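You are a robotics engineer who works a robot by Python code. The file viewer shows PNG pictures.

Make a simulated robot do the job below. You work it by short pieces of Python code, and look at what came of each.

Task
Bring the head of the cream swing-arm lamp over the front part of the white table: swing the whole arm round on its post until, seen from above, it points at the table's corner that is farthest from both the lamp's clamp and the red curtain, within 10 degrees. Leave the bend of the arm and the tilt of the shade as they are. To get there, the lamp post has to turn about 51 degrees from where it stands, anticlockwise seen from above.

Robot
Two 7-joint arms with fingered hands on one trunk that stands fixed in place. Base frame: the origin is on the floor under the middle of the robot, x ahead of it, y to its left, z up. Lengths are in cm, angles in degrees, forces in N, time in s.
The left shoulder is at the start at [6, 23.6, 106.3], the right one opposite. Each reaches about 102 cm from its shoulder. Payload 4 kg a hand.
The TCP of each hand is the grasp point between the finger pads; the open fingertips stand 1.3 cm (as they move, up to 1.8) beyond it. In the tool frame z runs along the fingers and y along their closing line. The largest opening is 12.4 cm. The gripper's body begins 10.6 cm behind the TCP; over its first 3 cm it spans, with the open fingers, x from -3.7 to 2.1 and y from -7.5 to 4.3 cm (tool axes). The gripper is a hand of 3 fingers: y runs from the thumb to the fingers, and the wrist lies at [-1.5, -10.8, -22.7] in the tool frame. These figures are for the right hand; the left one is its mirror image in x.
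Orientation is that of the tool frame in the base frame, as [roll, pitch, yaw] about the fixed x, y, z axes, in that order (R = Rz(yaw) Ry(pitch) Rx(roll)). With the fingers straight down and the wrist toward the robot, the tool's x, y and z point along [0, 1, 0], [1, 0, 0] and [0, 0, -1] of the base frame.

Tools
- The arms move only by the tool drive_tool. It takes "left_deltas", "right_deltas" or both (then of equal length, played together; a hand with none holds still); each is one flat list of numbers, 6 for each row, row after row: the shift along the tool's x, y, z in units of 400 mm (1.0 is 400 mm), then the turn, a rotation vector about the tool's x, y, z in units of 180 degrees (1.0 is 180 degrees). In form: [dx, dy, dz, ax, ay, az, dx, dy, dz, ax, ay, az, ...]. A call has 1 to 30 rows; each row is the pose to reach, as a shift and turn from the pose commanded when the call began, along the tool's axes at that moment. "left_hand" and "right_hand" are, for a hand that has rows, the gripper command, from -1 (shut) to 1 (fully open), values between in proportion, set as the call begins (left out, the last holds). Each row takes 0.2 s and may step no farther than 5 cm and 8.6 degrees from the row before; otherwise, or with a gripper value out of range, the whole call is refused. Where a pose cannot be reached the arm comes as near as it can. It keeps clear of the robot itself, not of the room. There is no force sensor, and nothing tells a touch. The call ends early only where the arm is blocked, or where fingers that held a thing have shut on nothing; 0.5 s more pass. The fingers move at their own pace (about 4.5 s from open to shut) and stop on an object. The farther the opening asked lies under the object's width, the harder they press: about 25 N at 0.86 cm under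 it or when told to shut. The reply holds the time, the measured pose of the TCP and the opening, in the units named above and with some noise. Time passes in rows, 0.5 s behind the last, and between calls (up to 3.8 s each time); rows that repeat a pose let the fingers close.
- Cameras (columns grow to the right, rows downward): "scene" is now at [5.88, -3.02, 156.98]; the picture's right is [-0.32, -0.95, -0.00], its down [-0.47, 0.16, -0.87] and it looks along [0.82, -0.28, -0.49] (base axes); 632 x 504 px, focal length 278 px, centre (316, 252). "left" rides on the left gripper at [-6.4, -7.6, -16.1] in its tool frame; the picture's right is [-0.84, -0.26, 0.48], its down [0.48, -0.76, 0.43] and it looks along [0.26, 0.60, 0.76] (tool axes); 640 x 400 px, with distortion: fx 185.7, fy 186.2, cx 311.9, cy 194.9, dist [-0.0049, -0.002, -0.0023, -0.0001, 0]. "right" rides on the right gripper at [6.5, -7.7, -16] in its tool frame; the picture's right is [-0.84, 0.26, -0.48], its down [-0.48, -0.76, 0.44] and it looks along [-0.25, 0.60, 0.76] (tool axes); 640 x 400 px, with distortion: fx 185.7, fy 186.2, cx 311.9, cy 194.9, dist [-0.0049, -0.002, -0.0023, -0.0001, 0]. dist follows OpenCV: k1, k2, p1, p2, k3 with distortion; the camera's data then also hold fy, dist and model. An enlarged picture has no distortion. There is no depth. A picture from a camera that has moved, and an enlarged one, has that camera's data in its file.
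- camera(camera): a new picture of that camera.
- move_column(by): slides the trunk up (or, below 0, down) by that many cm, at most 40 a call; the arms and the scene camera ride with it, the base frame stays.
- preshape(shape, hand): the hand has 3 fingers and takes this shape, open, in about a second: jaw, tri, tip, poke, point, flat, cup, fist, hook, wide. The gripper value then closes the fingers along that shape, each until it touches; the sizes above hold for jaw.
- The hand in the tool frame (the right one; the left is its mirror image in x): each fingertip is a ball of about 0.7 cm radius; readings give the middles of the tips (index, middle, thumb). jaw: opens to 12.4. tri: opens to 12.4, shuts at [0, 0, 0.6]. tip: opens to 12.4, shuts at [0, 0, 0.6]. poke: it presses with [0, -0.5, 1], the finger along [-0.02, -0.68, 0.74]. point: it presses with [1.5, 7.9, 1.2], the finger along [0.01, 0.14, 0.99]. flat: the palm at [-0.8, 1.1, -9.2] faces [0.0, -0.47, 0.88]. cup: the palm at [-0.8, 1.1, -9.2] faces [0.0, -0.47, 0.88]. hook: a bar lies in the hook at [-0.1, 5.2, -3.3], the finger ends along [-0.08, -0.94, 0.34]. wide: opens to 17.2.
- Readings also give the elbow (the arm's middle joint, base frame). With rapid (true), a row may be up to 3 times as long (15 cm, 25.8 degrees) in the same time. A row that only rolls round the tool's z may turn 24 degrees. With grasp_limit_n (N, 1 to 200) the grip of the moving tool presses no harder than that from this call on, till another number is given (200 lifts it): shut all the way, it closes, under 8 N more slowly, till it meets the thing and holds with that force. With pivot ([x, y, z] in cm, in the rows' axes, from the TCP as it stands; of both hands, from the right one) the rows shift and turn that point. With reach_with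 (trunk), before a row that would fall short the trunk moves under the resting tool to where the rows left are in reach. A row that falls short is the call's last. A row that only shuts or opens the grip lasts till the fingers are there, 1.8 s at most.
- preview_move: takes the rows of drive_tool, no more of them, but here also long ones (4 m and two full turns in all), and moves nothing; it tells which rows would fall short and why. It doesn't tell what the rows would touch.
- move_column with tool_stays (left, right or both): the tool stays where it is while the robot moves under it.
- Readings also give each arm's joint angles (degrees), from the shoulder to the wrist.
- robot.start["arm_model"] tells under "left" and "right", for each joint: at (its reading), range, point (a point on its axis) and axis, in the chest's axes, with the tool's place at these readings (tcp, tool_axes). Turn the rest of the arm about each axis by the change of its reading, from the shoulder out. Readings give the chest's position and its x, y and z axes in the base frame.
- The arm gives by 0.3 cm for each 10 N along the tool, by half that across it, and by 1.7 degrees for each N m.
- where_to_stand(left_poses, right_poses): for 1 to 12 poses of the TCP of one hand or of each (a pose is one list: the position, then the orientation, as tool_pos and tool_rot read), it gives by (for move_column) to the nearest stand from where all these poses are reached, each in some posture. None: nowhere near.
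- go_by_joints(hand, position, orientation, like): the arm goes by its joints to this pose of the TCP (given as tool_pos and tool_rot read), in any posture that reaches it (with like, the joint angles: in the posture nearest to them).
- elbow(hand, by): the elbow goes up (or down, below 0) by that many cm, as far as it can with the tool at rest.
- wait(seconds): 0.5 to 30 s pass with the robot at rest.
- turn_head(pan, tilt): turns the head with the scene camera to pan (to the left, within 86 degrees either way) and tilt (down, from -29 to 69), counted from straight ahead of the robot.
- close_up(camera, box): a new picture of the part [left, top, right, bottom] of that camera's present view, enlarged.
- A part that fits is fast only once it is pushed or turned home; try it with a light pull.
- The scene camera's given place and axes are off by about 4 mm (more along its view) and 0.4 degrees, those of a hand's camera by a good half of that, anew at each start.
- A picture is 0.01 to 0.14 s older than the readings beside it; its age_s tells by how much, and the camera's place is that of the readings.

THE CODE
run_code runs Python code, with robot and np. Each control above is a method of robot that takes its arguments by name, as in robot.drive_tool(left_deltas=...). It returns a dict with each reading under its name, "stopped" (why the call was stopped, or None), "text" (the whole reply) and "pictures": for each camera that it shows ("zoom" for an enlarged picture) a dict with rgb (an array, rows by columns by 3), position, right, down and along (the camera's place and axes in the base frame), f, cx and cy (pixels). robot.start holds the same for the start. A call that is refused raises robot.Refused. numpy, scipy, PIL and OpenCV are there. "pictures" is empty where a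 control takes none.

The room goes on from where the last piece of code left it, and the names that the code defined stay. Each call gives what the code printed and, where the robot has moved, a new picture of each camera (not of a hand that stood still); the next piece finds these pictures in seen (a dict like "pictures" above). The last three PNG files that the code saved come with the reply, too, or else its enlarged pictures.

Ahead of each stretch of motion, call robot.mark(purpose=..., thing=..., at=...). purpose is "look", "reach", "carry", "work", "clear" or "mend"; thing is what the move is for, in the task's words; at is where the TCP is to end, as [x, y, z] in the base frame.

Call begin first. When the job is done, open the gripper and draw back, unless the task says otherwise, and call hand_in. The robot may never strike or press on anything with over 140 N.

Request:
begin()

```text
The code runs in /workdir/runs/start0.
time_s: 0.0
left_tool_pos: [55.45, 0.91, 101.59]
left_tool_rot: [-179.9, -0.1, 90.0]
left_width: 12.34
left_shape: jaw
left_fingertips: [[-0.83, 6.88, 0.51], [0.89, 6.88, 0.57], [-0.01, -6.93, 0.16]]
left_joint angles: [-44.6, 23.4, -12.6, 115.9, -62.4, 33.6, 78.8]
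left_elbow: [20.17, 23.23, 143.55]
right_tool_pos: [42.43, -38.46, 99.35]
right_tool_rot: [-179.9, 0.0, 90.0]
right_width: 12.35
right_shape: jaw
right_fingertips: [[0.82, 6.87, 0.51], [-0.9, 6.9, 0.47], [-0.06, -6.91, 0.14]]
right_joint angles: [28.9, -12.4, 6.8, 139.4, -1.8, 11.6, -26.9]
right_elbow: [2.19, -34.64, 144.49]
trunk travel left (down, up): [-42.6, 16.4]
chest position: [0.3, -0.04, 106.34]
chest axes: [[1.0, 0.0, -0.0011], [0.0, 1.0, 0.0007], [0.0011, -0.0007, 1.0]]
head pan, tilt: [-18.5, 29.6]
at 0 s; pictures: scene, right, left
```

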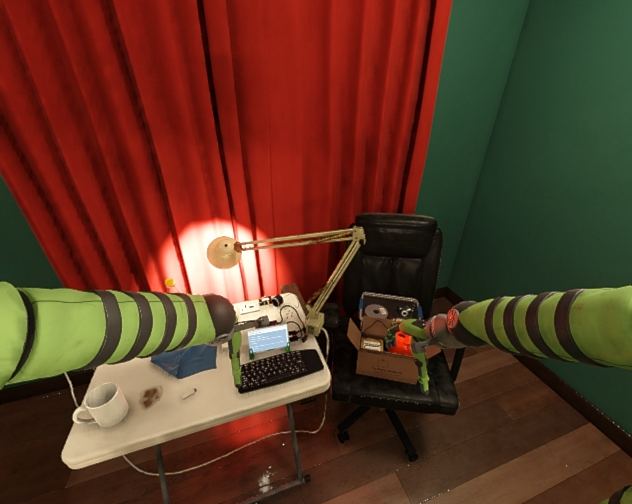

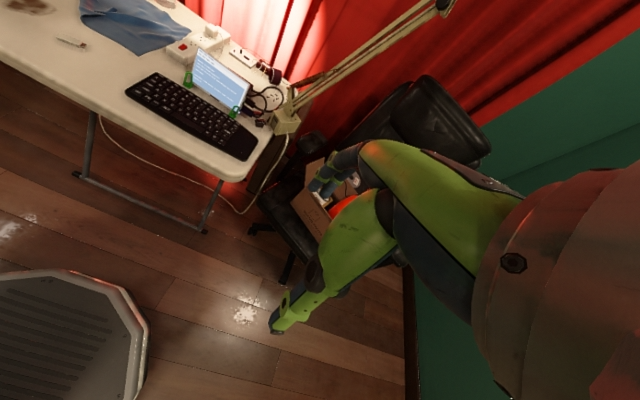

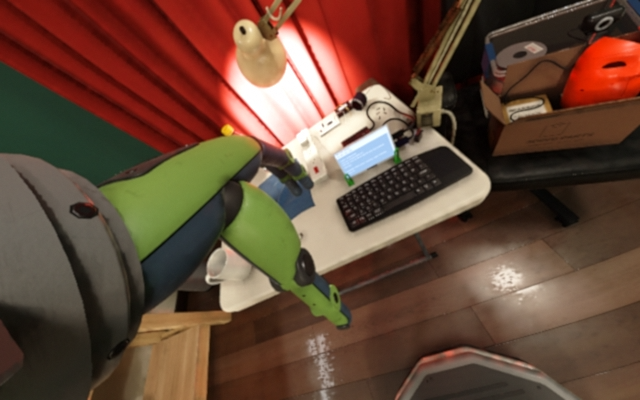

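```python
from PIL import Image
print(robot.start.keys())
for k,v in robot.start['pictures'].items():
    print(k,{a:b for a,b in v.items() if a!='rgb'})
print(robot.start['arm_model'])
S0=robot.start['pictures']
z1=robot.close_up(camera='scene',box=[190,200,390,360])
print({a:b for a,b in z1['pictures']['zoom'].items() if a!='rgb'}, z1['pictures']['zoom']['rgb'].shape)
z2=robot.close_up(camera='scene',box=[40,260,360,500])
```

```text
dict_keys(['stopped', 'text', 'time_s', 'left_tool_pos', 'left_tool_rot', 'left_width', 'left_shape', 'left_fingertips', 'left_joint angles', 'left_elbow', 'right_tool_pos', 'right_tool_rot', 'right_width', 'right_shape', 'right_fingertips', 'right_joint angles', 'right_elbow', 'trunk travel left (down, up)', 'chest position', 'chest axes', 'head pan, tilt', 'pictures', 'arm_model'])
scene {'position': array([  5.88,  -3.02, 156.98]), 'right': array([-3.172e-01, -9.484e-01, -3.000e-04]), 'down': array([-0.4693,  0.1573, -0.8689]), 'along': array([ 0.8241, -0.2755, -0.495 ]), 'f': 277.8, 'cx': 316.0, 'cy': 252.0, 'age_s': 0.091}
right {'position': array([ 34.88, -31.99, 115.46]), 'right': array([ 0.2575, -0.8371,  0.4827]), 'down': array([-0.7591, -0.4843, -0.4349]), 'along': array([ 0.5979, -0.2545, -0.7601]), 'f': 185.7, 'cx': 311.9, 'cy': 194.9, 'fy': 186.2, 'dist': array([-0.0049, -0.002 , -0.0023, -0.0001,  0.    ]), 'model': 'radial', 'age_s': 0.099}
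left {'position': array([ 47.73,  -5.69, 117.68]), 'right': array([-0.2597, -0.8358, -0.4836]), 'down': array([-0.7603,  0.4857, -0.4312]), 'along': array([ 0.5954,  0.2557, -0.7617]), 'f': 185.7, 'cx': 311.9, 'cy': 194.9, 'fy': 186.2, 'dist': array([-0.0049, -0.002 , -0.0023, -0.0001,  0.    ]), 'model': 'radial', 'age_s': 0.106}
{'left': {'at': [-44.6, 23.41, -12.57, 115.94, -62.45, 33.61, 78.8], 'range': [[-129.0, 129.0], [-84.0, 118.0], [-147.0, 147.0], [2.0, 147.0], [-164.0, 164.0], [-115.0, 115.0], [-172.0, 172.0]], 'point': [[5.9, 17.72, -16.14], [5.88, 23.64, 0.02], [9.24, 24.27, 11.44], [20.19, 23.48, 37.32], [29.53, 16.22, 33.23], [44.38, 2.49, 18.1], [48.6, 2.49, 12.51]], 'axis': [[-0.0011, 0.3436, 0.9391], [0.7024, 0.6687, -0.2439], [-0.2819, -0.0533, -0.958], [0.5434, 0.814, -0.2051], [-0.5879, 0.5434, 0.5993], [0.7827, 0.1947, 0.5912], [-0.6028, 0.0006, 0.7979]], 'slides': [False, False, False, False, False, False, False], 'tcp': [55.17, 0.97, -4.56], 'tool_axes': [[0.0, 1.0, -0.0008], [1.0, 0.0, 0.0013], [0.0013, -0.0008, -1.0]]}, 'right': {'at': [28.93, -12.39, 6.8, 139.37, -1.81, 11.59, -26.86], 'range': [[-129.0, 129.0], [-84.0, 118.0], [-147.0, 147.0], [2.0, 147.0], [-164.0, 164.0], [-115.0, 115.0], [-172.0, 172.0]], 'point': [[5.9, -17.59, -16.12], [5.88, -23.48, 0.05], [3.63, -26.3, 11.42], [1.93, -34.53, 38.24], [12.86, -37.46, 32.9], [31.38, -39.77, 15.88], [35.6, -39.78, 10.3]], 'axis': [[0.0011, 0.3422, -0.9396], [0.4834, 0.8224, 0.3001], [-0.1889, -0.2367, 0.9531], [0.3788, 0.8779, 0.2931], [0.7334, -0.0915, -0.6737], [0.3607, 0.8923, 0.2715], [0.6026, -0.0008, -0.7981]], 'slides': [False, False, False, False, False, False, False], 'tcp': [42.17, -38.28, -6.78], 'tool_axes': [[0.0001, 1.0, -0.0009], [1.0, -0.0001, 0.001], [0.001, -0.0009, -1.0]]}}
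{'position': array([  5.88,  -3.02, 156.98]), 'right': array([-3.172e-01, -9.484e-01, -3.000e-04]), 'down': array([-0.4693,  0.1573, -0.8689]), 'along': array([ 0.8241, -0.2755, -0.495 ]), 'f': 875.0, 'cx': 397.9, 'cy': 163.8, 'age_s': 0.091} (504, 632, 3)
at 0 s; pictures: 002_zoom.png, 003_zoom.png
```

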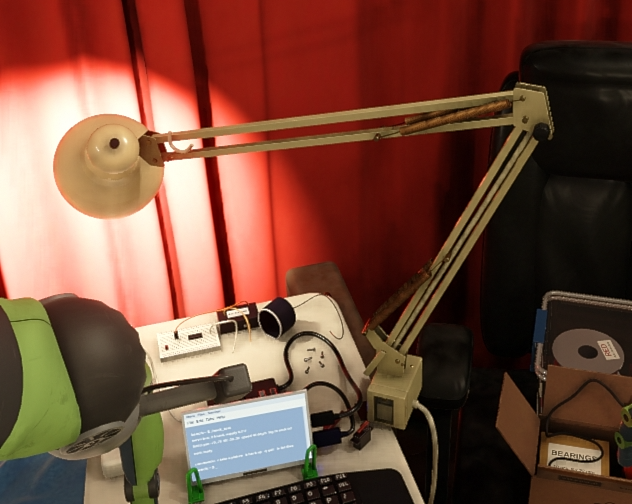

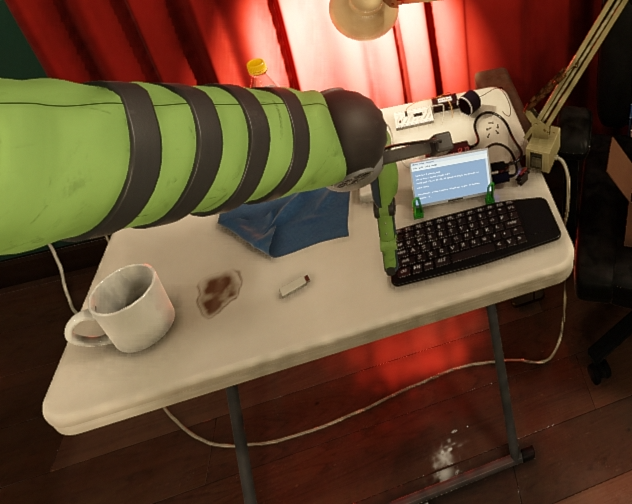

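```python
def cu(cam,box,name=None):
    p=robot.close_up(camera=cam,box=box)['pictures']['zoom']
    if name: Image.fromarray(p['rgb']).save(name)
    print(cam,box,{a:b for a,b in p.items() if a!='rgb'},p['rgb'].shape)
    return p
Z1=z1['pictures']['zoom'];Z2=z2['pictures']['zoom']
Zs=cu('scene',[285,285,345,345],'a.png')
Zr=cu('right',[245,65,345,145],'b.png')
Zl=cu('left',[380,55,480,135],'c.png')
```

```text
scene [285, 285, 345, 345] {'position': array([  5.88,  -3.02, 156.98]), 'right': array([-3.172e-01, -9.484e-01, -3.000e-04]), 'down': array([-0.4693,  0.1573, -0.8689]), 'along': array([ 0.8241, -0.2755, -0.495 ]), 'f': 2333.4, 'cx': 324.4, 'cy': -277.2, 'age_s': 0.091} (504, 632, 3)
right [245, 65, 345, 145] {'position': array([ 34.88, -31.99, 115.46]), 'right': array([ 0.2575, -0.8371,  0.4827]), 'down': array([-0.7591, -0.4843, -0.4349]), 'along': array([ 0.5979, -0.2545, -0.7601]), 'f': 924.8, 'cx': 404.3, 'cy': 644.0, 'age_s': 0.099} (397, 640, 3)
left [380, 55, 480, 135] {'position': array([ 47.73,  -5.69, 117.68]), 'right': array([-0.2597, -0.8358, -0.4836]), 'down': array([-0.7603,  0.4857, -0.4312]), 'along': array([ 0.5954,  0.2557, -0.7617]), 'f': 916.4, 'cx': -266.0, 'cy': 690.8, 'age_s': 0.106} (397, 640, 3)
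at 0 s; pictures: a.png, b.png, c.png
```

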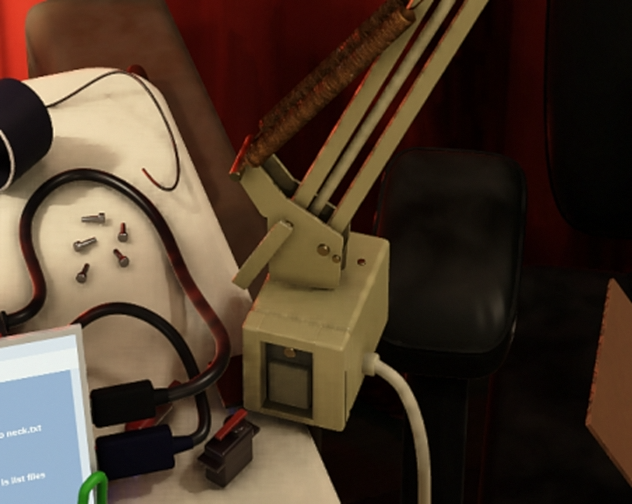

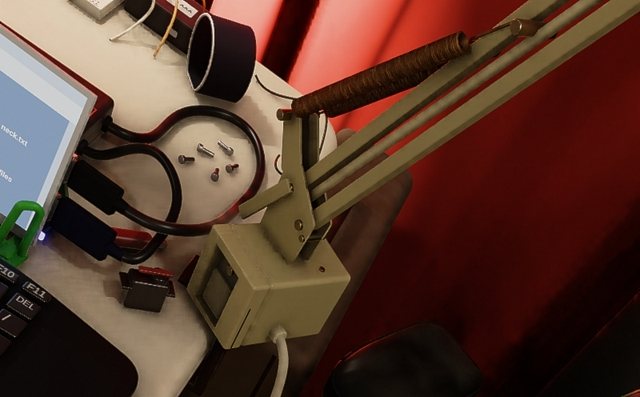

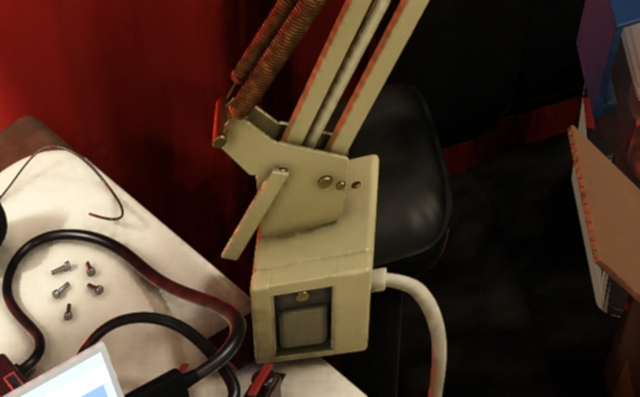

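```python
import cv2
def ray(p,uv):
    u,v=uv
    if 'dist' in p:
        K=np.array([[p['f'],0,p['cx']],[0,p['fy'],p['cy']],[0,0,1]])
        x,y=cv2.undistortPoints(np.array([[[u,v]]],float),K,np.array(p['dist']))[0,0]
    else:
        x=(u-p['cx'])/p['f'];y=(v-p['cy'])/p.get('fy',p['f'])
    d=np.array(p['along'])+x*np.array(p['right'])+y*np.array(p['down'])
    return np.array(p['position']),d/np.linalg.norm(d)
def tri(*obs):
    A=np.zeros((3,3));b=np.zeros(3);R=[]
    for p,uv in obs:
        o,d=ray(p,uv);M=np.eye(3)-np.outer(d,d);A+=M;b+=M@o;R.append((o,M))
    X=np.linalg.solve(A,b)
    return X.round(2),[round(float(np.linalg.norm(M@(X-o))),2) for o,M in R]
def proj(p,X):
    d=np.array(X,float)-p['position'];z=d@p['along']
    return np.array([p['cx']+p['f']*(d@p['right'])/z,p['cy']+p.get('fy',p['f'])*(d@p['down'])/z])
def onz(p,uv,z):
    o,d=ray(p,uv);return o+d*(z-o[2])/d[2]
print('rivet',tri((Zs,(323,249)),(Zr,(298,225)),(Zl,(325,181))))
print('hole',tri((Zs,(361,262)),(Zr,(322,269)),(Zl,(356,185))))
print('lever top',tri((Zs,(286,225)),(Zr,(290,184)),(Zl,(281,172))))
print('switch screw',tri((Zs,(290,352)),(Zr,(229,271)),(Zl,(303,297))))
Hs=cu('scene',[200,220,280,280],'a.png')
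Hl=cu('left',[215,0,335,90],'b.png')
Er=cu('right',[380,0,480,60],'c.png')
```

```text
rivet (array([ 83.16, -28.77,  82.78]), [0.09, 0.05, 0.14])
hole (array([ 84.38, -31.06,  80.3 ]), [0.13, 0.02, 0.11])
lever top (array([ 83.98, -27.28,  84.01]), [0.13, 0.05, 0.08])
switch screw (array([ 81.39, -26.59,  78.71]), [0.11, 0.02, 0.13])
scene [200, 220, 280, 280] {'position': array([  5.88,  -3.02, 156.98]), 'right': array([-3.172e-01, -9.484e-01, -3.000e-04]), 'down': array([-0.4693,  0.1573, -0.8689]), 'along': array([ 0.8241, -0.2755, -0.495 ]), 'f': 2194.5, 'cx': 916.4, 'cy': 267.8, 'age_s': 0.091} (504, 632, 3)
left [215, 0, 335, 90] {'position': array([ 47.73,  -5.69, 117.68]), 'right': array([-0.2597, -0.8358, -0.4836]), 'down': array([-0.7603,  0.4857, -0.4312]), 'along': array([ 0.5954,  0.2557, -0.7617]), 'f': 813.8, 'cx': 482.5, 'cy': 854.1, 'age_s': 0.106} (397, 640, 3)
right [380, 0, 480, 60] {'position': array([ 34.88, -31.99, 115.46]), 'right': array([ 0.2575, -0.8371,  0.4827]), 'down': array([-0.7591, -0.4843, -0.4349]), 'along': array([ 0.5979, -0.2545, -0.7601]), 'f': 1163.5, 'cx': -427.1, 'cy': 1233.3, 'age_s': 0.099} (397, 640, 3)
at 0 s; pictures: a.png, b.png, c.png
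```

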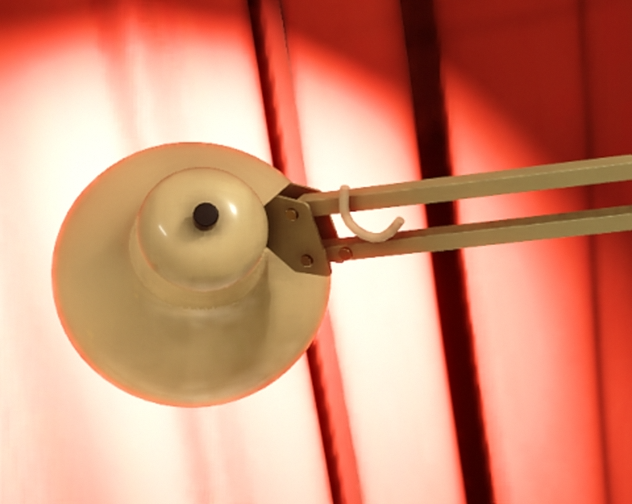

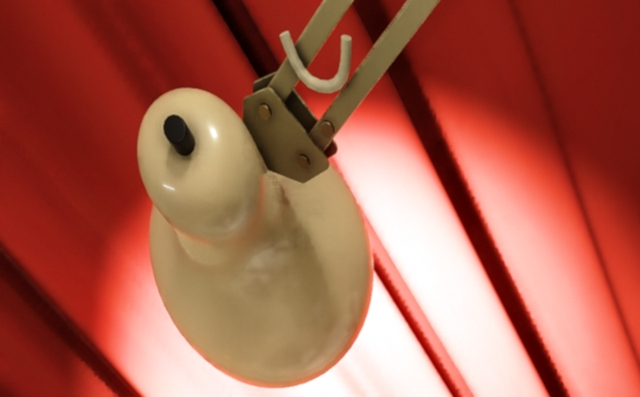

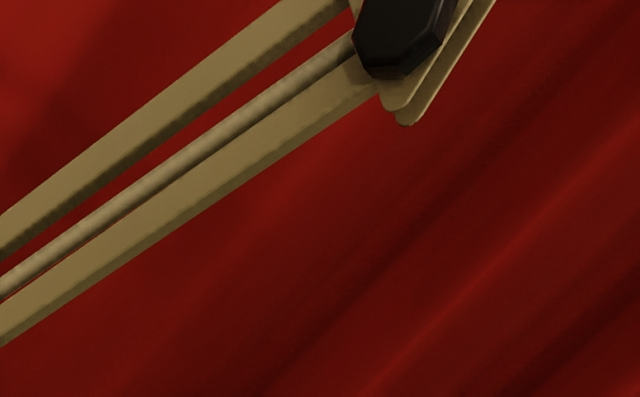

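```python
print('head riv1',tri((Hs,(292,214)),(Hl,(265,112))))
print('head riv2',tri((Hs,(308,261)),(Hl,(304,161))))
print('head riv3',tri((Hs,(346,253)),(Hl,(326,129))))
print('knob',tri((Hs,(205,214)),(Hl,(174,125))))
print('cable',tri((Hs,(400,220)),(Hl,(346,38))))
Es=cu('scene',[310,210,380,270],'a.png')
Cs=cu('scene',[45,420,125,480],'b.png')
Cl=cu('left',[190,260,290,330],'c.png')
```

```text
head riv1 (array([101.18,  -4.13, 108.25]), [0.13, 0.13])
head riv2 (array([100.68,  -4.52, 105.92]), [0.14, 0.14])
head riv3 (array([ 99.87,  -6.23, 106.46]), [0.1, 0.1])
knob (array([ 97.8 ,  -0.48, 110.64]), [0.21, 0.21])
cable (array([ 97.86,  -8.81, 108.81]), [0.14, 0.14])
scene [310, 210, 380, 270] {'position': array([  5.88,  -3.02, 156.98]), 'right': array([-3.172e-01, -9.484e-01, -3.000e-04]), 'down': array([-0.4693,  0.1573, -0.8689]), 'along': array([ 0.8241, -0.2755, -0.495 ]), 'f': 2333.4, 'cx': 72.4, 'cy': 352.8, 'age_s': 0.091} (504, 632, 3)
scene [45, 420, 125, 480] {'position': array([  5.88,  -3.02, 156.98]), 'right': array([-3.172e-01, -9.484e-01, -3.000e-04]), 'down': array([-0.4693,  0.1573, -0.8689]), 'along': array([ 0.8241, -0.2755, -0.495 ]), 'f': 2194.5, 'cx': 2140.9, 'cy': -1312.2, 'age_s': 0.091} (504, 632, 3)
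left [190, 260, 290, 330] {'position': array([ 47.73,  -5.69, 117.68]), 'right': array([-0.2597, -0.8358, -0.4836]), 'down': array([-0.7603,  0.4857, -0.4312]), 'along': array([ 0.5954,  0.2557, -0.7617]), 'f': 1032.2, 'cx': 723.1, 'cy': -362.1, 'age_s': 0.106} (397, 640, 3)
at 0 s; pictures: a.png, b.png, c.png
```

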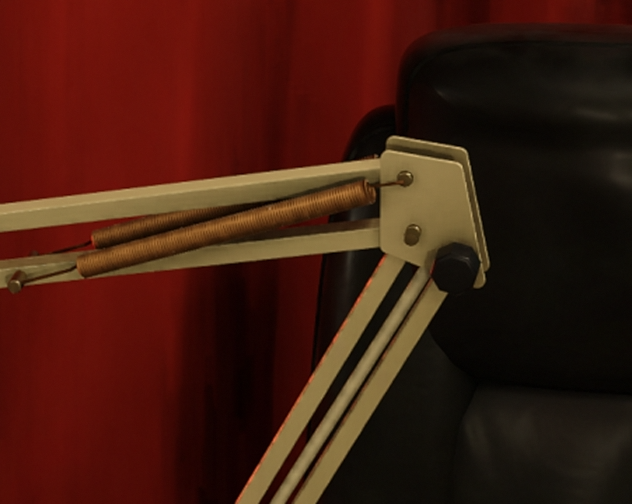

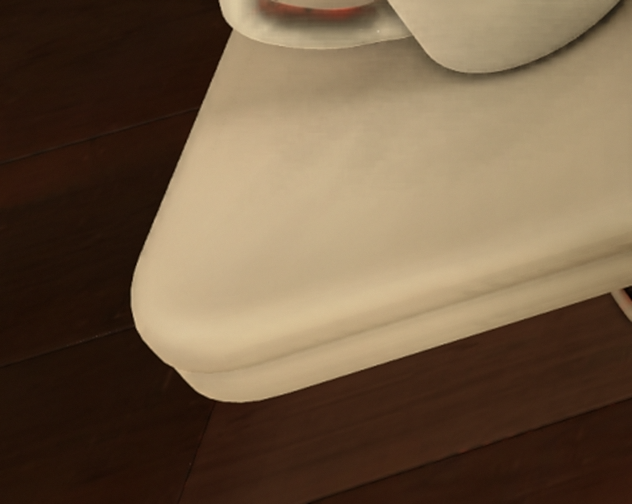

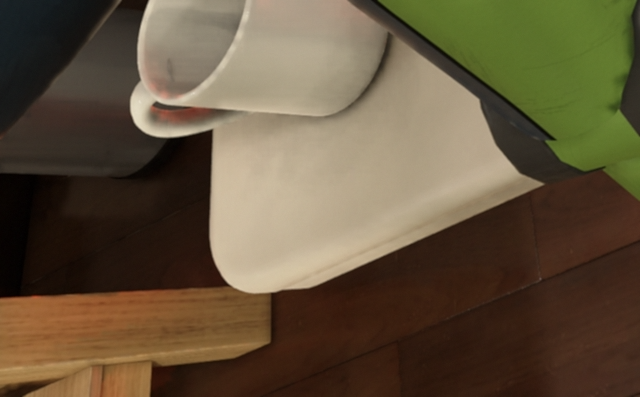

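```python
print('screws',tri((Zs,(82,277)),(Zr,(182,159)),(Zl,(68,315))), tri((Zs,(123,236)),(Zr,(229,151)),(Zl,(91,271))))
print('corner',tri((Cs,(160,340)),(Cl,(230,280))))
for z in (73,74,75): print(z,onz(Cs,(160,340),z),onz(Cl,(230,280),z))
print('elbow knob',tri((Es,(455,270)),(Er,(400,15))))
print('elbow tip',tri((Es,(479,286)),(Er,(392,110))),tri((Es,(486,272)),(Er,(404,124))))
sc=S0['scene']
for uv in [(62,460),(330,383),(293,293)]: print(onz(sc,uv,74))
d=np.array([101.18,-4.13])-np.array([83.16,-28.77]);print(np.degrees(np.arctan2(d[1],d[0])))
```

```text
screws (array([ 93.08, -19.46,  75.08]), [0.15, 0.03, 0.13]) (array([ 93.79, -21.75,  76.72]), [0.26, 0.43, 0.17])
corner (array([61.65, 48.46, 72.43]), [0.05, 0.05])
73 [61.22042429 48.07493866 73.        ] [61.51598923 47.83768268 73.        ]
74 [60.56145282 47.46652072 74.        ] [61.20743978 46.63965934 74.        ]
75 [59.90248135 46.85810278 75.        ] [60.89889034 45.441636   75.        ]
elbow knob (array([ 74.49, -40.79, 116.53]), [0.21, 0.21])
elbow tip (array([ 74.76, -42.06, 115.53]), [0.16, 0.16]) (array([ 75.65, -42.77, 115.54]), [0.21, 0.21])
[61.14228683 48.3793976  74.        ]
[ 59.69952145 -25.86802404  74.        ]
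[109.88204734 -26.15627857  74.        ]
53.82083179310391
at 0 s; pictures: none, as the robot has not moved
```

```python
print('box FL',tri((Zs,(244,324)),(Zr,(213,226)),(Zl,(251,275))))
print('box FR',tri((Zs,(343,346)),(Zr,(254,291)),(Zl,(372,268))))
print('box BR',tri((Zs,(389,240)),(Zr,(350,277)),(Zl,(378,155))))
print('bracket bottom R',tri((Zs,(335,289)),(Zr,(291,262)),(Zl,(340,220))))
print('bracket bottom L',tri((Zs,(268,277)),(Zr,(261,222)),(Zl,(262,237))))
print('bottle cap',tri((Z2,(257,66)),(S0['left'],(227,130))))
Bs=cu('scene',[235,215,315,275],'a.png')
Fs=cu('scene',[380,300,470,400],'b.png')
Fl=cu('left',[230,120,380,340],'c.png')
```

```text
box FL (array([ 82.36, -24.73,  80.33]), [0.26, 0.29, 0.55])
box FR (array([ 79.49, -28.53,  80.14]), [0.03, 0.12, 0.15])
box BR (array([ 85.33, -32.76,  80.3 ]), [0.1, 0.02, 0.09])
bracket bottom R (array([ 82.91, -29.31,  80.45]), [0.14, 0.09, 0.05])
bracket bottom L (array([ 84.73, -26.65,  80.36]), [0.14, 0.04, 0.1])
bottle cap (array([106.14,  22.44,  94.24]), [0.16, 0.16])
scene [235, 215, 315, 275] {'position': array([  5.88,  -3.02, 156.98]), 'right': array([-3.172e-01, -9.484e-01, -3.000e-04]), 'down': array([-0.4693,  0.1573, -0.8689]), 'along': array([ 0.8241, -0.2755, -0.495 ]), 'f': 2194.5, 'cx': 639.9, 'cy': 307.3, 'age_s': 0.091} (504, 632, 3)
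scene [380, 300, 470, 400] {'position': array([  5.88,  -3.02, 156.98]), 'right': array([-3.172e-01, -9.484e-01, -3.000e-04]), 'down': array([-0.4693,  0.1573, -0.8689]), 'along': array([ 0.8241, -0.2755, -0.495 ]), 'f': 1400.0, 'cx': -233.4, 'cy': -241.9, 'age_s': 0.091} (504, 632, 3)
left [230, 120, 380, 340] {'position': array([ 47.73,  -5.69, 117.68]), 'right': array([-0.2597, -0.8358, -0.4836]), 'down': array([-0.7603,  0.4857, -0.4312]), 'along': array([ 0.5954,  0.2557, -0.7617]), 'f': 333.6, 'cx': 332.4, 'cy': 133.7, 'age_s': 0.106} (397, 640, 3)
at 0 s; pictures: a.png, b.png, c.png
```

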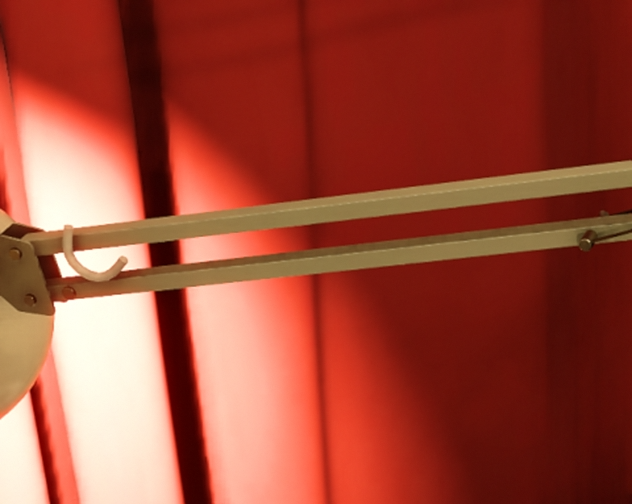

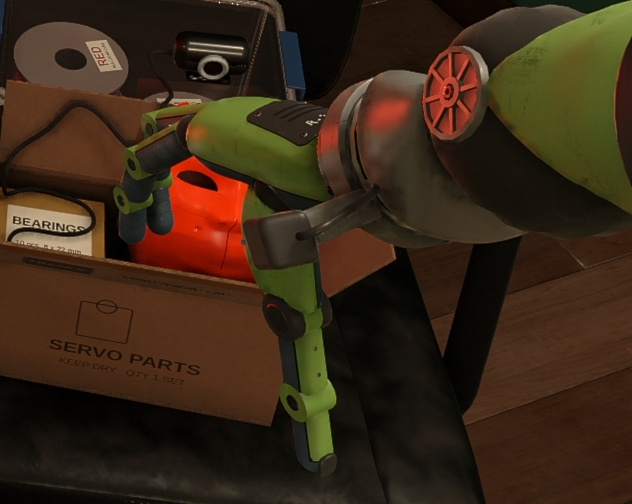

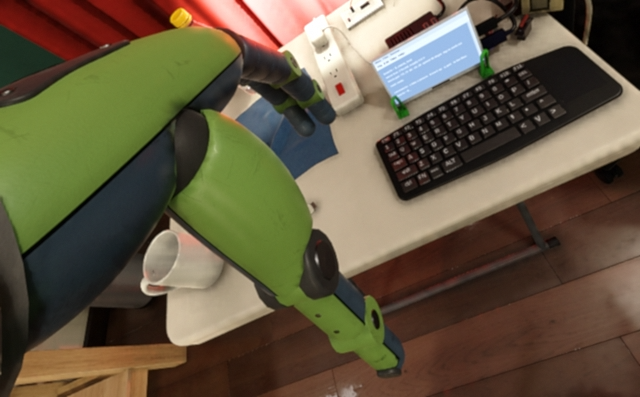

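```python
from scipy.spatial.transform import Rotation as Rt, Slerp
P=np.array([84.1,-28.7,0]); th0=55.0
def U(t): t=np.radians(t);return np.array([np.cos(t),np.sin(t),0])
def N(t): t=np.radians(t);return np.array([-np.sin(t),np.cos(t),0])
def lc(X,t=th0): d=np.array(X)-P;return np.array([d@U(t),d@N(t),d[2]]).round(2)
for X in [(83.16,-28.77,82.78),(101.18,-4.13,108.25),(100.68,-4.52,105.92),(99.87,-6.23,106.46),(74.76,-42.06,115.53),(75.65,-42.77,115.54),(82.91,-29.31,80.45),(84.73,-26.65,80.36),(97.8,-.48,110.64)]: print(lc(X))
def onpl(p,uv,off,t=th0):
    o,d=ray(p,uv);s=(off-(o-P)@N(t))/(d@N(t));return o+s*d
# bar edges in the scene zoom
im=Bs['rgb'].astype(int)
for u in (200,280,360,440,520):
    g=im[:,u-1:u+2].mean(1); m=(g[:,1]>0.55*g[:,0])&(g[:,1]>35)
    e=[i+.5 for i in range(140,320) if m[i]!=m[i+1]]
    print(u,e,[lc(onpl(Bs,(u,v),o)).tolist() for v,o in zip(e,(-.4,.4,-.4,.4))])
print('spring pin',lc(onpl(Bs,(586,244),1.5)))
print('left cam bars',[lc(onpl(Hl,uv,.4)).tolist() for uv in [(324,0),(354,0),(407,0),(440,0)]])
```

```text
[-0.6   0.73 82.78]
[2.9920e+01 1.0000e-01 1.0825e+02]
[ 29.32   0.29 105.92]
[ 2.7450e+01 -3.0000e-02  1.0646e+02]
[-1.6300e+01 -1.0000e-02  1.1553e+02]
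[-16.37  -1.15 115.54]
[-1.18  0.62 80.45]
[ 2.04  0.66 80.36]
[ 30.97   4.96 110.64]
200 [197.5, 262.5, 263.5] [[20.36, -0.4, 112.28], [20.28, 0.4, 109.37], [20.73, -0.4, 108.83]]
280 [202.5, 227.5, 253.5, 276.5] [[16.4, -0.4, 112.59], [16.1, 0.4, 111.78], [16.63, -0.4, 109.98], [16.33, 0.4, 109.26]]
360 [192.5, 217.5, 243.5, 268.5] [[12.48, -0.4, 113.65], [12.19, 0.4, 112.85], [12.65, -0.4, 111.09], [12.37, 0.4, 110.28]]
440 [182.5, 208.5, 234.5, 260.5] [[8.67, -0.4, 114.68], [8.41, 0.4, 113.84], [8.8, -0.4, 112.12], [8.53, 0.4, 111.28]]
520 [173.5, 199.5, 225.5, 251.5] [[4.98, -0.4, 115.62], [4.73, 0.4, 114.81], [5.06, -0.4, 113.11], [4.8, 0.4, 112.29]]
spring pin [  1.45   1.5  113.72]
left cam bars [[23.97, 0.4, 110.27], [22.71, 0.4, 109.72], [20.54, 0.4, 108.76], [19.22, 0.4, 108.18]]
at 0 s; pictures: none, as the robot has not moved
```

```python
P=np.array([84.25,-28.9,0])
print('scene', [lc(onpl(Bs,(280,v),o)).tolist() for v,o in ((202.5,-.7),(276.5,.1))])
print('left ',[lc(onpl(Hl,uv,o)).tolist() for uv,o in [((324,0),-.7),((440,0),.1)]])
sl=np.radians(14.9); rg=17.0; zg=110.5; ng=0.0
def gpose(t,back=0):
    z=-N(t);y=U(t)*np.sin(sl)+np.array([0,0,np.cos(sl)]);x=np.cross(y,z)
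    return P+U(t)*rg+N(t)*(ng+back)+np.array([0,0,zg]),Rt.from_matrix(np.c_[x,y,z])
def rows(cur,poses):
    p0,R0=cur;out=[]
    for p,R in poses:
        out+=list(R0.inv().apply(p-p0)/40)+list((R0.inv()*R).as_rotvec()/np.pi)
    return [float(a) for a in out]
cur=(np.array(robot.start['left_tool_pos']),Rt.from_euler('xyz',robot.start['left_tool_rot'],degrees=True))
seq=[gpose(55,7),gpose(55)]+[gpose(t) for t in (65,75,85,95,106.5)]+[gpose(106.5,15)]
for p,R in seq: print(p.round(1),R.as_euler('xyz',degrees=True).round(1))
print(robot.preview_move(left_deltas=rows(cur,seq))['text'])
print(robot.where_to_stand(left_poses=[list(map(float,p))+list(map(float,R.as_euler('xyz',degrees=True))) for p,R in seq])['text'])
```

```text
scene [[16.75, -0.7, 112.29], [16.68, 0.1, 108.93]]
left  [[24.86, -0.7, 110.03], [19.56, 0.1, 108.06]]
[ 88.3 -11.  110.5] [90.  14.9 55. ]
[ 94.  -15.  110.5] [90.  14.9 55. ]
[ 91.4 -13.5 110.5] [90.  14.9 65. ]
[ 88.6 -12.5 110.5] [90.  14.9 75. ]
[ 85.7 -12.  110.5] [90.  14.9 85. ]
[ 82.8 -12.  110.5] [90.  14.9 95. ]
[ 79.4 -12.6 110.5] [ 90.   14.9 106.5]
[ 65.  -16.9 110.5] [ 90.   14.9 106.5]
every row is in reach
left fingertips at the last pose, as now bent (base frame): [[65.0, -15.7, 117.5], [64.6, -14.2, 117.1], [65.6, -18.5, 104.0]]
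by: None
at 0 s; pictures: scene
```

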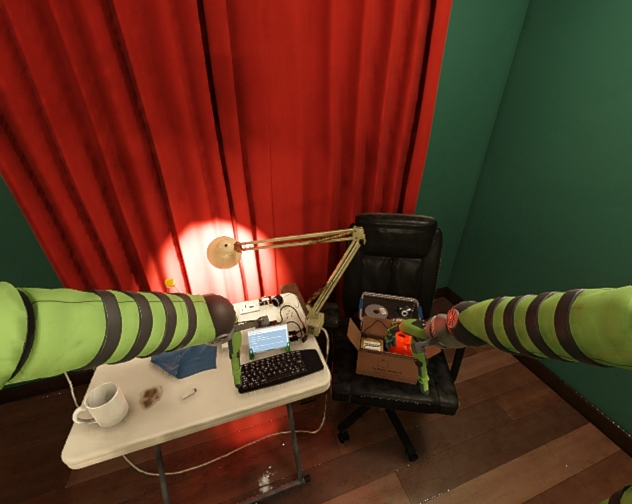

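```python
for p,R in seq:
    w=p+R.apply([1.5,-10.8,-22.7])
    print(p.round(1),'wrist',w.round(1),round(np.linalg.norm(w-[6.2,23.6,106.3]),1),robot.where_to_stand(left_poses=[list(map(float,p))+list(map(float,R.as_euler('xyz',degrees=True)))])['text'].replace('\n',' '))
from scipy.optimize import least_squares
AM=robot.start['arm_model']['left'];CH=np.array(robot.start['chest position'])
def fk(q):
    R=Rt.identity();t=np.zeros(3);pts=[]
    for a,p,q0,qi in zip(AM['axis'],AM['point'],AM['at'],q):
        a=R.apply(a);p=R.apply(p)+t;pts.append(p+CH)
        r=Rt.from_rotvec(a*np.radians(qi-q0));R=r*R;t=r.apply(t-p)+p
    return R.apply(AM['tcp'])+t+CH,R*Rt.from_matrix(np.array(AM['tool_axes']).T),pts
def ik(p,R,q0):
    f=lambda q:np.r_[fk(q)[0]-p,np.degrees((fk(q)[1].inv()*R).as_rotvec()),0.01*(q-q0)]
    rg_=np.array(AM['range']);s=least_squares(f,q0,bounds=(rg_[:,0],rg_[:,1]));return s.x,np.abs(s.fun[:6]).max()
def ease(s): return s*s*(3-2*s)
def line(a,b,n):
    S=Slerp([0,1],Rt.concatenate([a[1],b[1]]))
    return [(a[0]+(b[0]-a[0])*ease(i/n),S(ease(i/n))) for i in range(1,n+1)]
q=np.array(AM['at'])
for p,R in line(cur,seq[0],6)+seq[1:]:
    q,e=ik(p,R,q);print(p.round(0),q.round(0),round(e,2),fk(q)[2][3].round(0),fk(q)[2][5].round(0))
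```

```text
[ 88.3 -11.  110.5] wrist [68.9  1.  99.7] 67.0 by: 0.0
[ 94.  -15.  110.5] wrist [74.6 -3.  99.7] 73.7 by: None
[ 91.4 -13.5 110.5] wrist [70.3 -5.1 99.7] 70.5 by: 0.0
[ 88.6 -12.5 110.5] wrist [66.4 -7.9 99.7] 68.2 by: 0.0
[ 85.7 -12.  110.5] wrist [ 63.  -11.3  99.7] 67.0 by: 0.0
[ 82.8 -12.  110.5] wrist [ 60.3 -15.3  99.7] 66.9 by: 0.0
[ 79.4 -12.6 110.5] wrist [ 58.  -20.3  99.7] 68.3 by: 0.0
[ 65.  -16.9 110.5] wrist [ 43.7 -24.6  99.7] 61.4 by: 0.0
[ 58.   0. 102.] [-47.  24. -16. 117. -74.  28.  90.] 0.01 [ 20.  23. 144.] [ 45.   3. 124.]
[ 64.  -2. 104.] [ -34.   26.   -4.  117. -120.   29.  130.] 0.02 [ 24.  24. 142.] [ 46.   4. 121.]
[ 72.  -5. 106.] [ -20.   35.    7.  114. -161.   46.  160.] 0.01 [ 30.  25. 138.] [ 50.   4. 115.]
[ 80.  -8. 108.] [ -33.   48.   -4.   99. -164.   61.  172.] 6.63 [ 33.  16. 135.] [ 55.  -4. 111.]
[ 86. -10. 110.] [ -35.   62.   -6.   78. -164.   69.  172.] 13.22 [ 37.   9. 128.] [ 61. -11. 108.]
[ 88. -11. 110.] [ -35.   72.   -8.   61. -164.   68.  172.] 15.53 [ 38.   6. 122.] [ 65. -14. 106.]
[ 94. -15. 110.] [ -27.  101.  -11.    2. -164.   38.  172.] 11.17 [ 41.   4. 102.] [ 73. -14. 103.]
[ 91. -13. 110.] [ -25.  103.  -13.    2. -164.   44.  172.] 5.09 [ 41.   5. 100.] [ 74. -12. 100.]
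[ 89. -12. 110.] [ -25.  104.  -10.    2. -162.   51.  166.] 7.19 [41.  5. 99.] [ 74. -12.  98.]
[ 86. -12. 110.] [ -29.  106.   -5.    2. -156.   59.  150.] 7.67 [39.  2. 99.] [ 71. -17.  98.]
[ 83. -12. 110.] [ -33.  107.   -0.    2. -151.   68.  138.] 7.14 [37. -0. 99.] [ 68. -22.  98.]
[ 79. -13. 110.] [ -37.  108.    3.    2. -148.   80.  126.] 5.66 [35. -3. 99.] [ 64. -26.  99.]
[ 65. -17. 110.] [ -49.  111.    6.    2. -145.   92.  119.] 10.37 [29. -8. 99.] [ 53. -37.  98.]
at 0 s; pictures: scene
```

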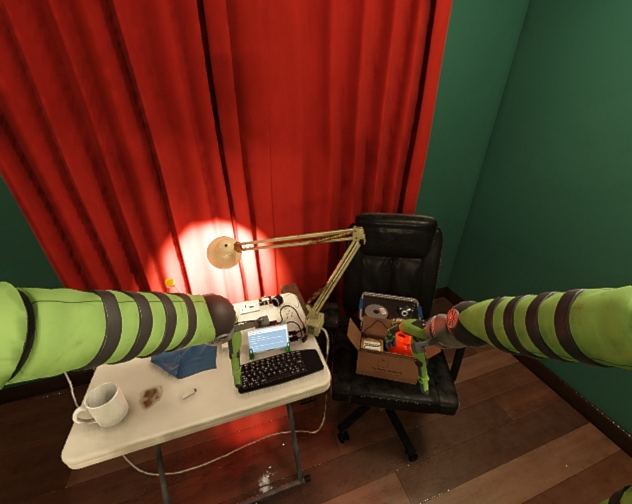

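```python
tilt=5.0; ng=0.15
def gpose(t,back=0):
    z=-N(t);y=U(t)*np.sin(sl)+np.array([0,0,np.cos(sl)]);x=np.cross(y,z)
    R=Rt.from_matrix(np.c_[x,y,z])*Rt.from_euler('x',tilt,degrees=True)
    return P+U(t)*rg+N(t)*ng+np.array([0,0,zg])-R.apply([0,0,back]),R
print(gpose(55)[1].as_matrix().round(2))
seq=[gpose(55,7),gpose(55)]+[gpose(t) for t in (65,75,85,95,106.5)]+[gpose(106.5,15)]
q=np.array([-35,50,-10,60,0,-60,0.]);Q=[]
for p,R in seq:
    q,e=ik(p,R,q);Q.append(q);print(p.round(0),q.round(0),round(e,2),fk(q)[2][3].round(0),fk(q)[2][5].round(0))
print('joint path')
for s in np.linspace(0,1,9):
    q=np.array(AM['at'])*(1-s)+Q[0]*s;p,R,pts=fk(q);print(p.round(1),R.as_euler('xyz',degrees=True).round(0),lc(p),lc(p+R.apply([0,9,0])),lc(p+R.apply([0,-7.7,1])))
print(robot.preview_move(left_deltas=rows(cur,line(cur,seq[0],20)+seq[1:]))['text'])
```

```text
[[ 0.55  0.22  0.8 ]
 [ 0.79  0.16 -0.59]
 [-0.26  0.96 -0.08]]
[ 88. -11. 111.] [-23.  65. -11.  74. -12. -72.  17.] 0.0 [ 41.  15. 124.] [ 69.   2. 102.]
[ 94. -15. 110.] [-22.  76. -10.  51. -11. -61.  18.] 0.01 [ 43.  12. 117.] [ 74.  -2. 102.]
[ 91. -13. 110.] [-26.  71.  -9.  64.   1. -68.   5.] 0.01 [ 41.  11. 121.] [ 70.  -4. 102.]
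[ 89. -12. 110.] [-29.  69.  -8.  71.  12. -76.  -6.] 0.0 [ 40.  10. 123.] [ 66.  -7. 102.]
[ 86. -12. 110.] [-32.  68.  -6.  75.  22. -84. -15.] 0.0 [ 39.   9. 124.] [ 62. -11. 102.]
[ 83. -12. 110.] [-35.  69.  -4.  75.  31. -92. -23.] 0.0 [ 38.   6. 124.] [ 59. -15. 102.]
[ 79. -13. 110.] [ -39.   73.   -1.   71.   40. -100.  -33.] 0.0 [ 37.   4. 122.] [ 57. -20. 102.]
[ 65. -17. 112.] [ -49.   66.    2.   90.   49. -115.  -30.] 0.01 [ 31.   1. 128.] [ 43. -24. 103.]
joint path
[ 55.5   0.9 101.8] [180.   0.  90.] [  7.93  40.68 101.78] [ 13.09  33.31 101.79] [  3.51  46.99 100.77]
[ 58.7  -4.8 100.9] [179.   9.  82.] [  5.13  34.74 100.91] [  9.27  26.75 101.11] [ 1.47 41.49 99.75]
[ 62.6  -9.8 101. ] [173.  17.  74.] [  3.18  28.67 100.99] [  6.45  20.35 102.02] [ 0.16 35.58 99.15]
[ 67.  -13.9 101.9] [163.  23.  66.] [  2.35  22.72 101.9 ] [  5.03  14.46 104.26] [-0.25 29.44 98.99]
[ 71.8 -16.7 103.5] [151.  26.  59.] [  2.83  17.24 103.47] [  5.24   9.53 107.44] [ 0.41 23.32 99.29]
[ 76.6 -17.9 105.5] [136.  26.  52.] [  4.68  12.58 105.47] [  7.09   5.96 111.07] [  2.27  17.56 100.02]
[ 81.3 -17.2 107.6] [122.  23.  49.] [  7.85   9.13 107.61] [ 10.37   4.12 114.65] [  5.4   12.59 101.1 ]
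[ 85.3 -14.8 109.6] [108.  19.  50.] [ 12.12   7.22 109.59] [ 14.67   4.22 117.69] [  9.76   8.85 102.38]
[ 88.3 -10.8 111.1] [95. 15. 55.] [ 17.16   7.12 111.09] [ 19.46   6.34 119.76] [ 15.16   6.79 103.59]
every row is in reach
left fingertips at the last pose, as now bent (base frame): [[65.4, -15.3, 118.7], [65.0, -13.7, 118.3], [64.8, -18.4, 105.3]]
at 0 s; pictures: scene
```

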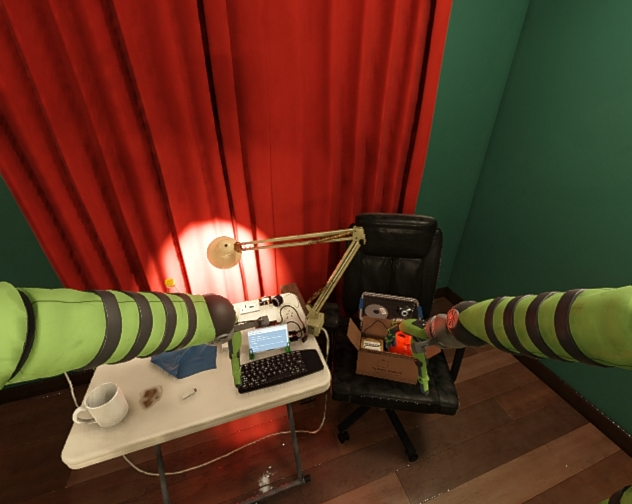

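```python
pre=gpose(55,10)
qpre,e=ik(*pre,Q[0]);print(qpre.round(0),e)
def show(r):
    print(r['stopped'],{k:r[k] for k in ('time_s','left_tool_pos','left_tool_rot','left_width','left_fingertips','left_joint angles','left_elbow','chest position')})
robot.mark(purpose='reach',thing='arm of the cream swing-arm lamp',at=[float(a) for a in gpose(55)[0]])
r=robot.go_by_joints(hand='left',position=[float(a) for a in pre[0]],orientation=[float(a) for a in pre[1].as_euler('xyz',degrees=True)],like=[float(a) for a in qpre])
show(r);print(pre[0],pre[1].as_euler('xyz',degrees=True))
```

```text
[-23.  61. -11.  82. -12. -76.  16.] 0.0028025389127606104
Traceback (most recent call last):
  File "code11", line 7, in <module>
    r=robot.go_by_joints(hand='left',position=[float(a) for a in pre[0]],orientation=[float(a) for a in pre[1].as_euler('xyz',degrees=True)],like=[float(a) for a in qpre])
Refused: it found no way there; nothing moved
at 0 s; pictures: scene
```

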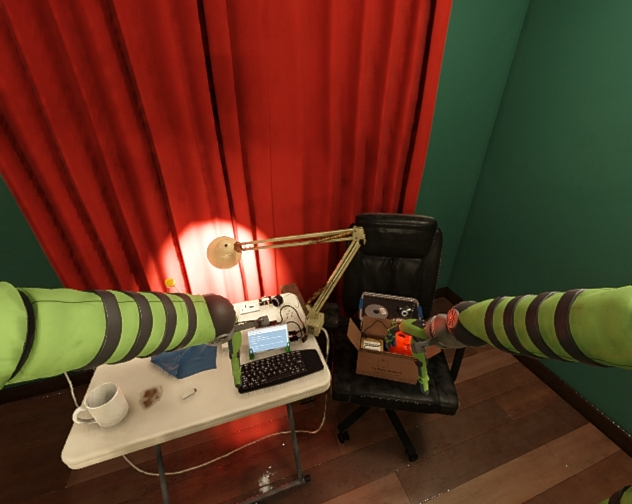

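```python
pre=gpose(55,7)
qs=np.array(AM['at']);qe=Q[0]
path=[];n=20
for i in range(1,n+1):
    s=ease(i/n);qn=qs*(1-s)+qe*s;pt=cur[0]*(1-s)+pre[0]*s
    f=lambda a:np.r_[fk(np.r_[a,qn[4:]])[0]-pt,0.01*(a-qn[:4])]
    a=least_squares(f,qn[:4]).x;q=np.r_[a,qn[4:]];R=fk(q)[1]
    path.append((pt,R))
path[-1]=pre
L=line(cur,pre,n)
q=qs.copy();q2=qs.copy();prev=cur
for (p,R),(p2,R2) in zip(path,L):
    q,e=ik(p,R,q);q2,e2=ik(p2,R2,q2)
    print(p.round(0),R.as_euler('xyz',degrees=True).round(0),round(np.degrees((prev[1].inv()*R).magnitude()),1),round(np.degrees((R2.inv()*R).magnitude()),1),q.round(0),round(e,2),q2.round(0));prev=(p,R)
print(robot.preview_move(left_deltas=rows(cur,path+seq[1:]))['text'])
```

```text
[ 56.   1. 102.] [-180.    1.   90.] 0.7 0.6 [-44.  24. -12. 116. -62.  33.  78.] 0.0 [-45.  24. -13. 116. -63.  33.  80.]
[ 56.   1. 102.] [180.   2.  89.] 1.9 2.4 [-43.  24. -12. 115. -61.  31.  77.] 0.0 [-45.  24. -14. 116. -66.  32.  82.]
[ 57.   0. 102.] [179.   5.  88.] 2.9 5.0 [-41.  24. -12. 114. -60.  28.  76.] 0.0 [-46.  24. -15. 116. -71.  29.  86.]
[ 59.  -0. 103.] [178.   8.  87.] 3.8 8.1 [-39.  24. -11. 113. -59.  24.  74.] 0.0 [-47.  25. -17. 116. -78.  26.  93.]
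[ 61.  -1. 103.] [177.  12.  85.] 4.5 11.4 [-36.  24. -10. 112. -59.  19.  72.] 0.0 [-48.  25. -19. 117. -90.  24. 105.]
[ 63.  -2. 104.] [174.  16.  82.] 5.1 14.6 [-33.  25.  -9. 111. -59.  13.  71.] 0.0 [ -45.   26.  -16.  117. -106.   23.  120.]
[ 65.  -2. 104.] [170.  20.  79.] 5.6 17.4 [-33.  26. -12. 109. -60.   5.  72.] 0.0 [ -39.   27.  -11.  116. -123.   26.  134.]
[ 67.  -3. 105.] [165.  23.  75.] 6.0 19.5 [-37.  29. -19. 108. -57.  -5.  70.] 0.01 [ -33.   28.   -5.  116. -137.   30.  146.]
[ 69.  -4. 106.] [159.  25.  71.] 6.3 20.8 [-39.  32. -25. 106. -51. -14.  65.] 0.01 [ -28.   31.   -1.  114. -150.   35.  155.]
[ 72.  -5. 106.] [151.  27.  67.] 6.6 21.3 [-40.  35. -28. 104. -44. -23.  60.] 0.0 [ -24.   34.    2.  113. -160.   41.  162.]
[ 74.  -6. 107.] [144.  27.  63.] 6.8 20.8 [-40.  39. -30. 102. -39. -32.  55.] 0.0 [   3.   42.   34.  110. -164.   50.  145.]
[ 77.  -7. 108.] [136.  26.  59.] 7.0 19.5 [-39.  43. -31. 100. -33. -39.  51.] 0.0 [  16.   55.   58.  105. -164.   54.  123.]
[ 79.  -7. 108.] [128.  25.  57.] 7.0 17.5 [-38.  47. -31.  97. -27. -47.  47.] 0.0 [ -33.   45.   -6.  101. -164.   54.  172.]
[ 81.  -8. 109.] [121.  23.  55.] 6.9 14.8 [-38.  51. -31.  94. -21. -53.  43.] 0.0 [ -33.   48.   -5.   96. -164.   57.  172.]
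[ 83.  -9. 110.] [115.  21.  54.] 6.7 11.8 [-37.  55. -31.  90. -16. -59.  39.] 0.0 [ -34.   52.   -5.   90. -164.   60.  172.]
[ 85. -10. 110.] [108.  19.  54.] 6.3 8.5 [-36.  59. -31.  86. -11. -64.  36.] 0.0 [ -34.   56.   -6.   84. -164.   62.  172.]
[ 86. -10. 111.] [103.  18.  54.] 5.6 5.4 [-35.  62. -30.  82.  -7. -68.  32.] 0.0 [ -35.   60.   -6.   79. -164.   63.  172.]
[ 87. -10. 111.] [99. 16. 54.] 4.6 2.6 [-34.  65. -29.  78.  -4. -71.  30.] 0.0 [ -35.   63.   -7.   73. -164.   63.  172.]
[ 88. -11. 111.] [96. 15. 55.] 3.1 0.7 [-34.  67. -29.  75.  -2. -73.  28.] 0.0 [ -35.   66.   -7.   69. -164.   63.  172.]
[ 88. -11. 111.] [95. 15. 55.] 1.1 0.0 [-33.  68. -29.  74.  -1. -73.  28.] 0.0 [ -35.   67.   -8.   67. -164.   63.  172.]
every row is in reach
left fingertips at the last pose, as now bent (base frame): [[65.4, -15.3, 118.7], [65.0, -13.7, 118.3], [64.8, -18.4, 105.3]]
at 0 s; pictures: scene
```

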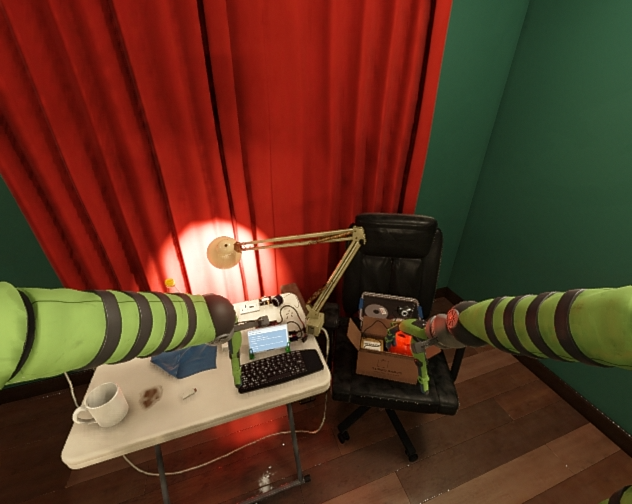

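```python
robot.mark(purpose='reach',thing='arm of the cream swing-arm lamp',at=[float(a) for a in gpose(55)[0]])
r=robot.drive_tool(left_deltas=rows(cur,path),left_hand=0.15)
show(r);print(pre[0],pre[1].as_euler('xyz',degrees=True));print(r['text'])
```

```text
None {'time_s': 5.2, 'left_tool_pos': [88.07, -10.73, 111.36], 'left_tool_rot': [95.0, 14.9, 54.9], 'left_width': 7.05, 'left_fingertips': [[-0.77, 4.19, 0.53], [0.95, 4.37, 0.53], [0.06, -4.39, 0.53]], 'left_joint angles': [-36.6, 69.0, -34.6, 74.9, 1.5, -73.6, 31.7], 'left_elbow': [38.08, 7.25, 124.16], 'chest position': [0.16, -0.1, 106.22]}
[ 88.25566149 -10.76011833 111.08957657] [95.  14.9 55. ]
time_s: 5.2
left_tool_pos: [88.07, -10.73, 111.36]
left_tool_rot: [95.0, 14.9, 54.9]
left_width: 7.05
left_shape: jaw
left_fingertips: [[-0.77, 4.19, 0.53], [0.95, 4.37, 0.53], [0.06, -4.39, 0.53]]
left_joint angles: [-36.6, 69.0, -34.6, 74.9, 1.5, -73.6, 31.7]
left_elbow: [38.08, 7.25, 124.16]
right_tool_pos: [42.39, -38.46, 99.33]
right_tool_rot: [-179.9, -0.1, 90.0]
right_width: 12.35
right_shape: jaw
right_fingertips: [[0.82, 6.87, 0.51], [-0.9, 6.9, 0.47], [-0.06, -6.91, 0.14]]
right_joint angles: [28.8, -12.6, 6.7, 139.4, -1.7, 11.8, -26.9]
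right_elbow: [1.89, -34.53, 144.44]
left joints allow a turn about the tool's z of: [290.0, -330.0]
trunk travel left (down, up): [-42.6, 16.4]
chest position: [0.16, -0.1, 106.22]
chest axes: [[1.0, 0.0, -0.0018], [0.0, 1.0, 0.0011], [0.0018, -0.0011, 1.0]]
head pan, tilt: [-18.5, 29.6]
at 5 s; pictures: scene, left
```

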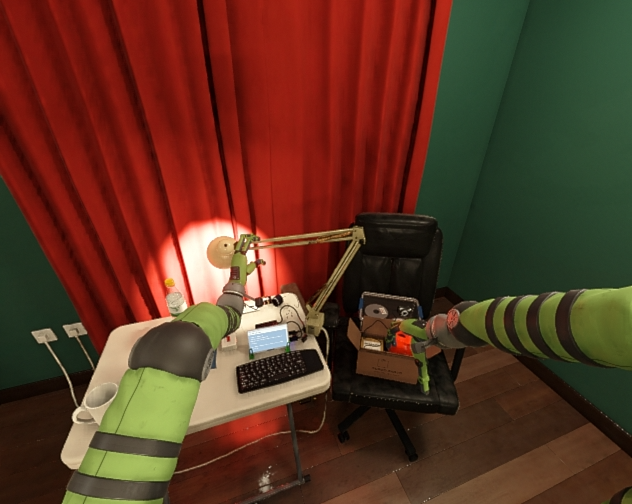

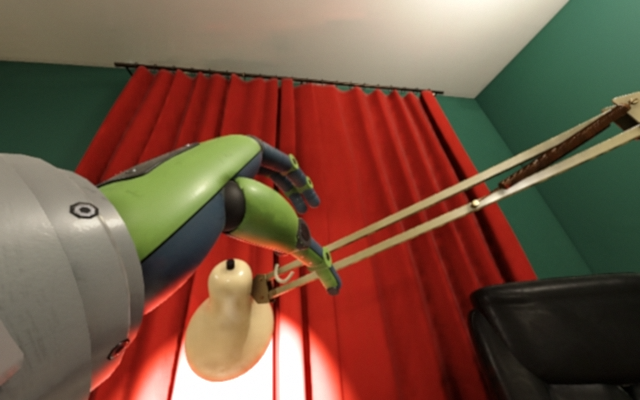

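```python
L1=seen['left'];S1=seen['scene']
Bl=cu('left',[340,170,500,270])
im=Bl['rgb'].copy()
for rr in np.arange(0,20,2.):
    for dz,nn in ((1.67,.1),(-1.67,-.7)):
        X=P+U(55)*rr+N(55)*nn+[0,0,110.5-(rr-17)*np.tan(sl)+dz]
        cv2.circle(im,tuple(int(round(a)) for a in proj(Bl,X)),2,(0,255,255),-1)
Image.fromarray(im).save('a.png')
Hl2=cu('left',[200,245,320,320],'b.png')
Ch=cu('left',[450,250,640,400],'c.png')
```

```text
left [340, 170, 500, 270] {'position': array([ 70.03,  -7.34, 106.97]), 'right': array([-0.1335, -0.9884, -0.0718]), 'down': array([ 0.45 ,  0.004, -0.893]), 'along': array([ 0.883 , -0.1515,  0.4442]), 'f': 729.3, 'cx': -108.7, 'cy': 97.2, 'age_s': 0.101} (397, 640, 3)
left [200, 245, 320, 320] {'position': array([ 70.03,  -7.34, 106.97]), 'right': array([-0.1335, -0.9884, -0.0718]), 'down': array([ 0.45 ,  0.004, -0.893]), 'along': array([ 0.883 , -0.1515,  0.4442]), 'f': 968.5, 'cx': 592.8, 'cy': -261.5, 'age_s': 0.101} (397, 640, 3)
left [450, 250, 640, 400] {'position': array([ 70.03,  -7.34, 106.97]), 'right': array([-0.1335, -0.9884, -0.0718]), 'down': array([ 0.45 ,  0.004, -0.893]), 'along': array([ 0.883 , -0.1515,  0.4442]), 'f': 431.5, 'cx': -216.2, 'cy': -129.1, 'age_s': 0.101} (397, 640, 3)
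at 5 s; pictures: a.png, b.png, c.png
```

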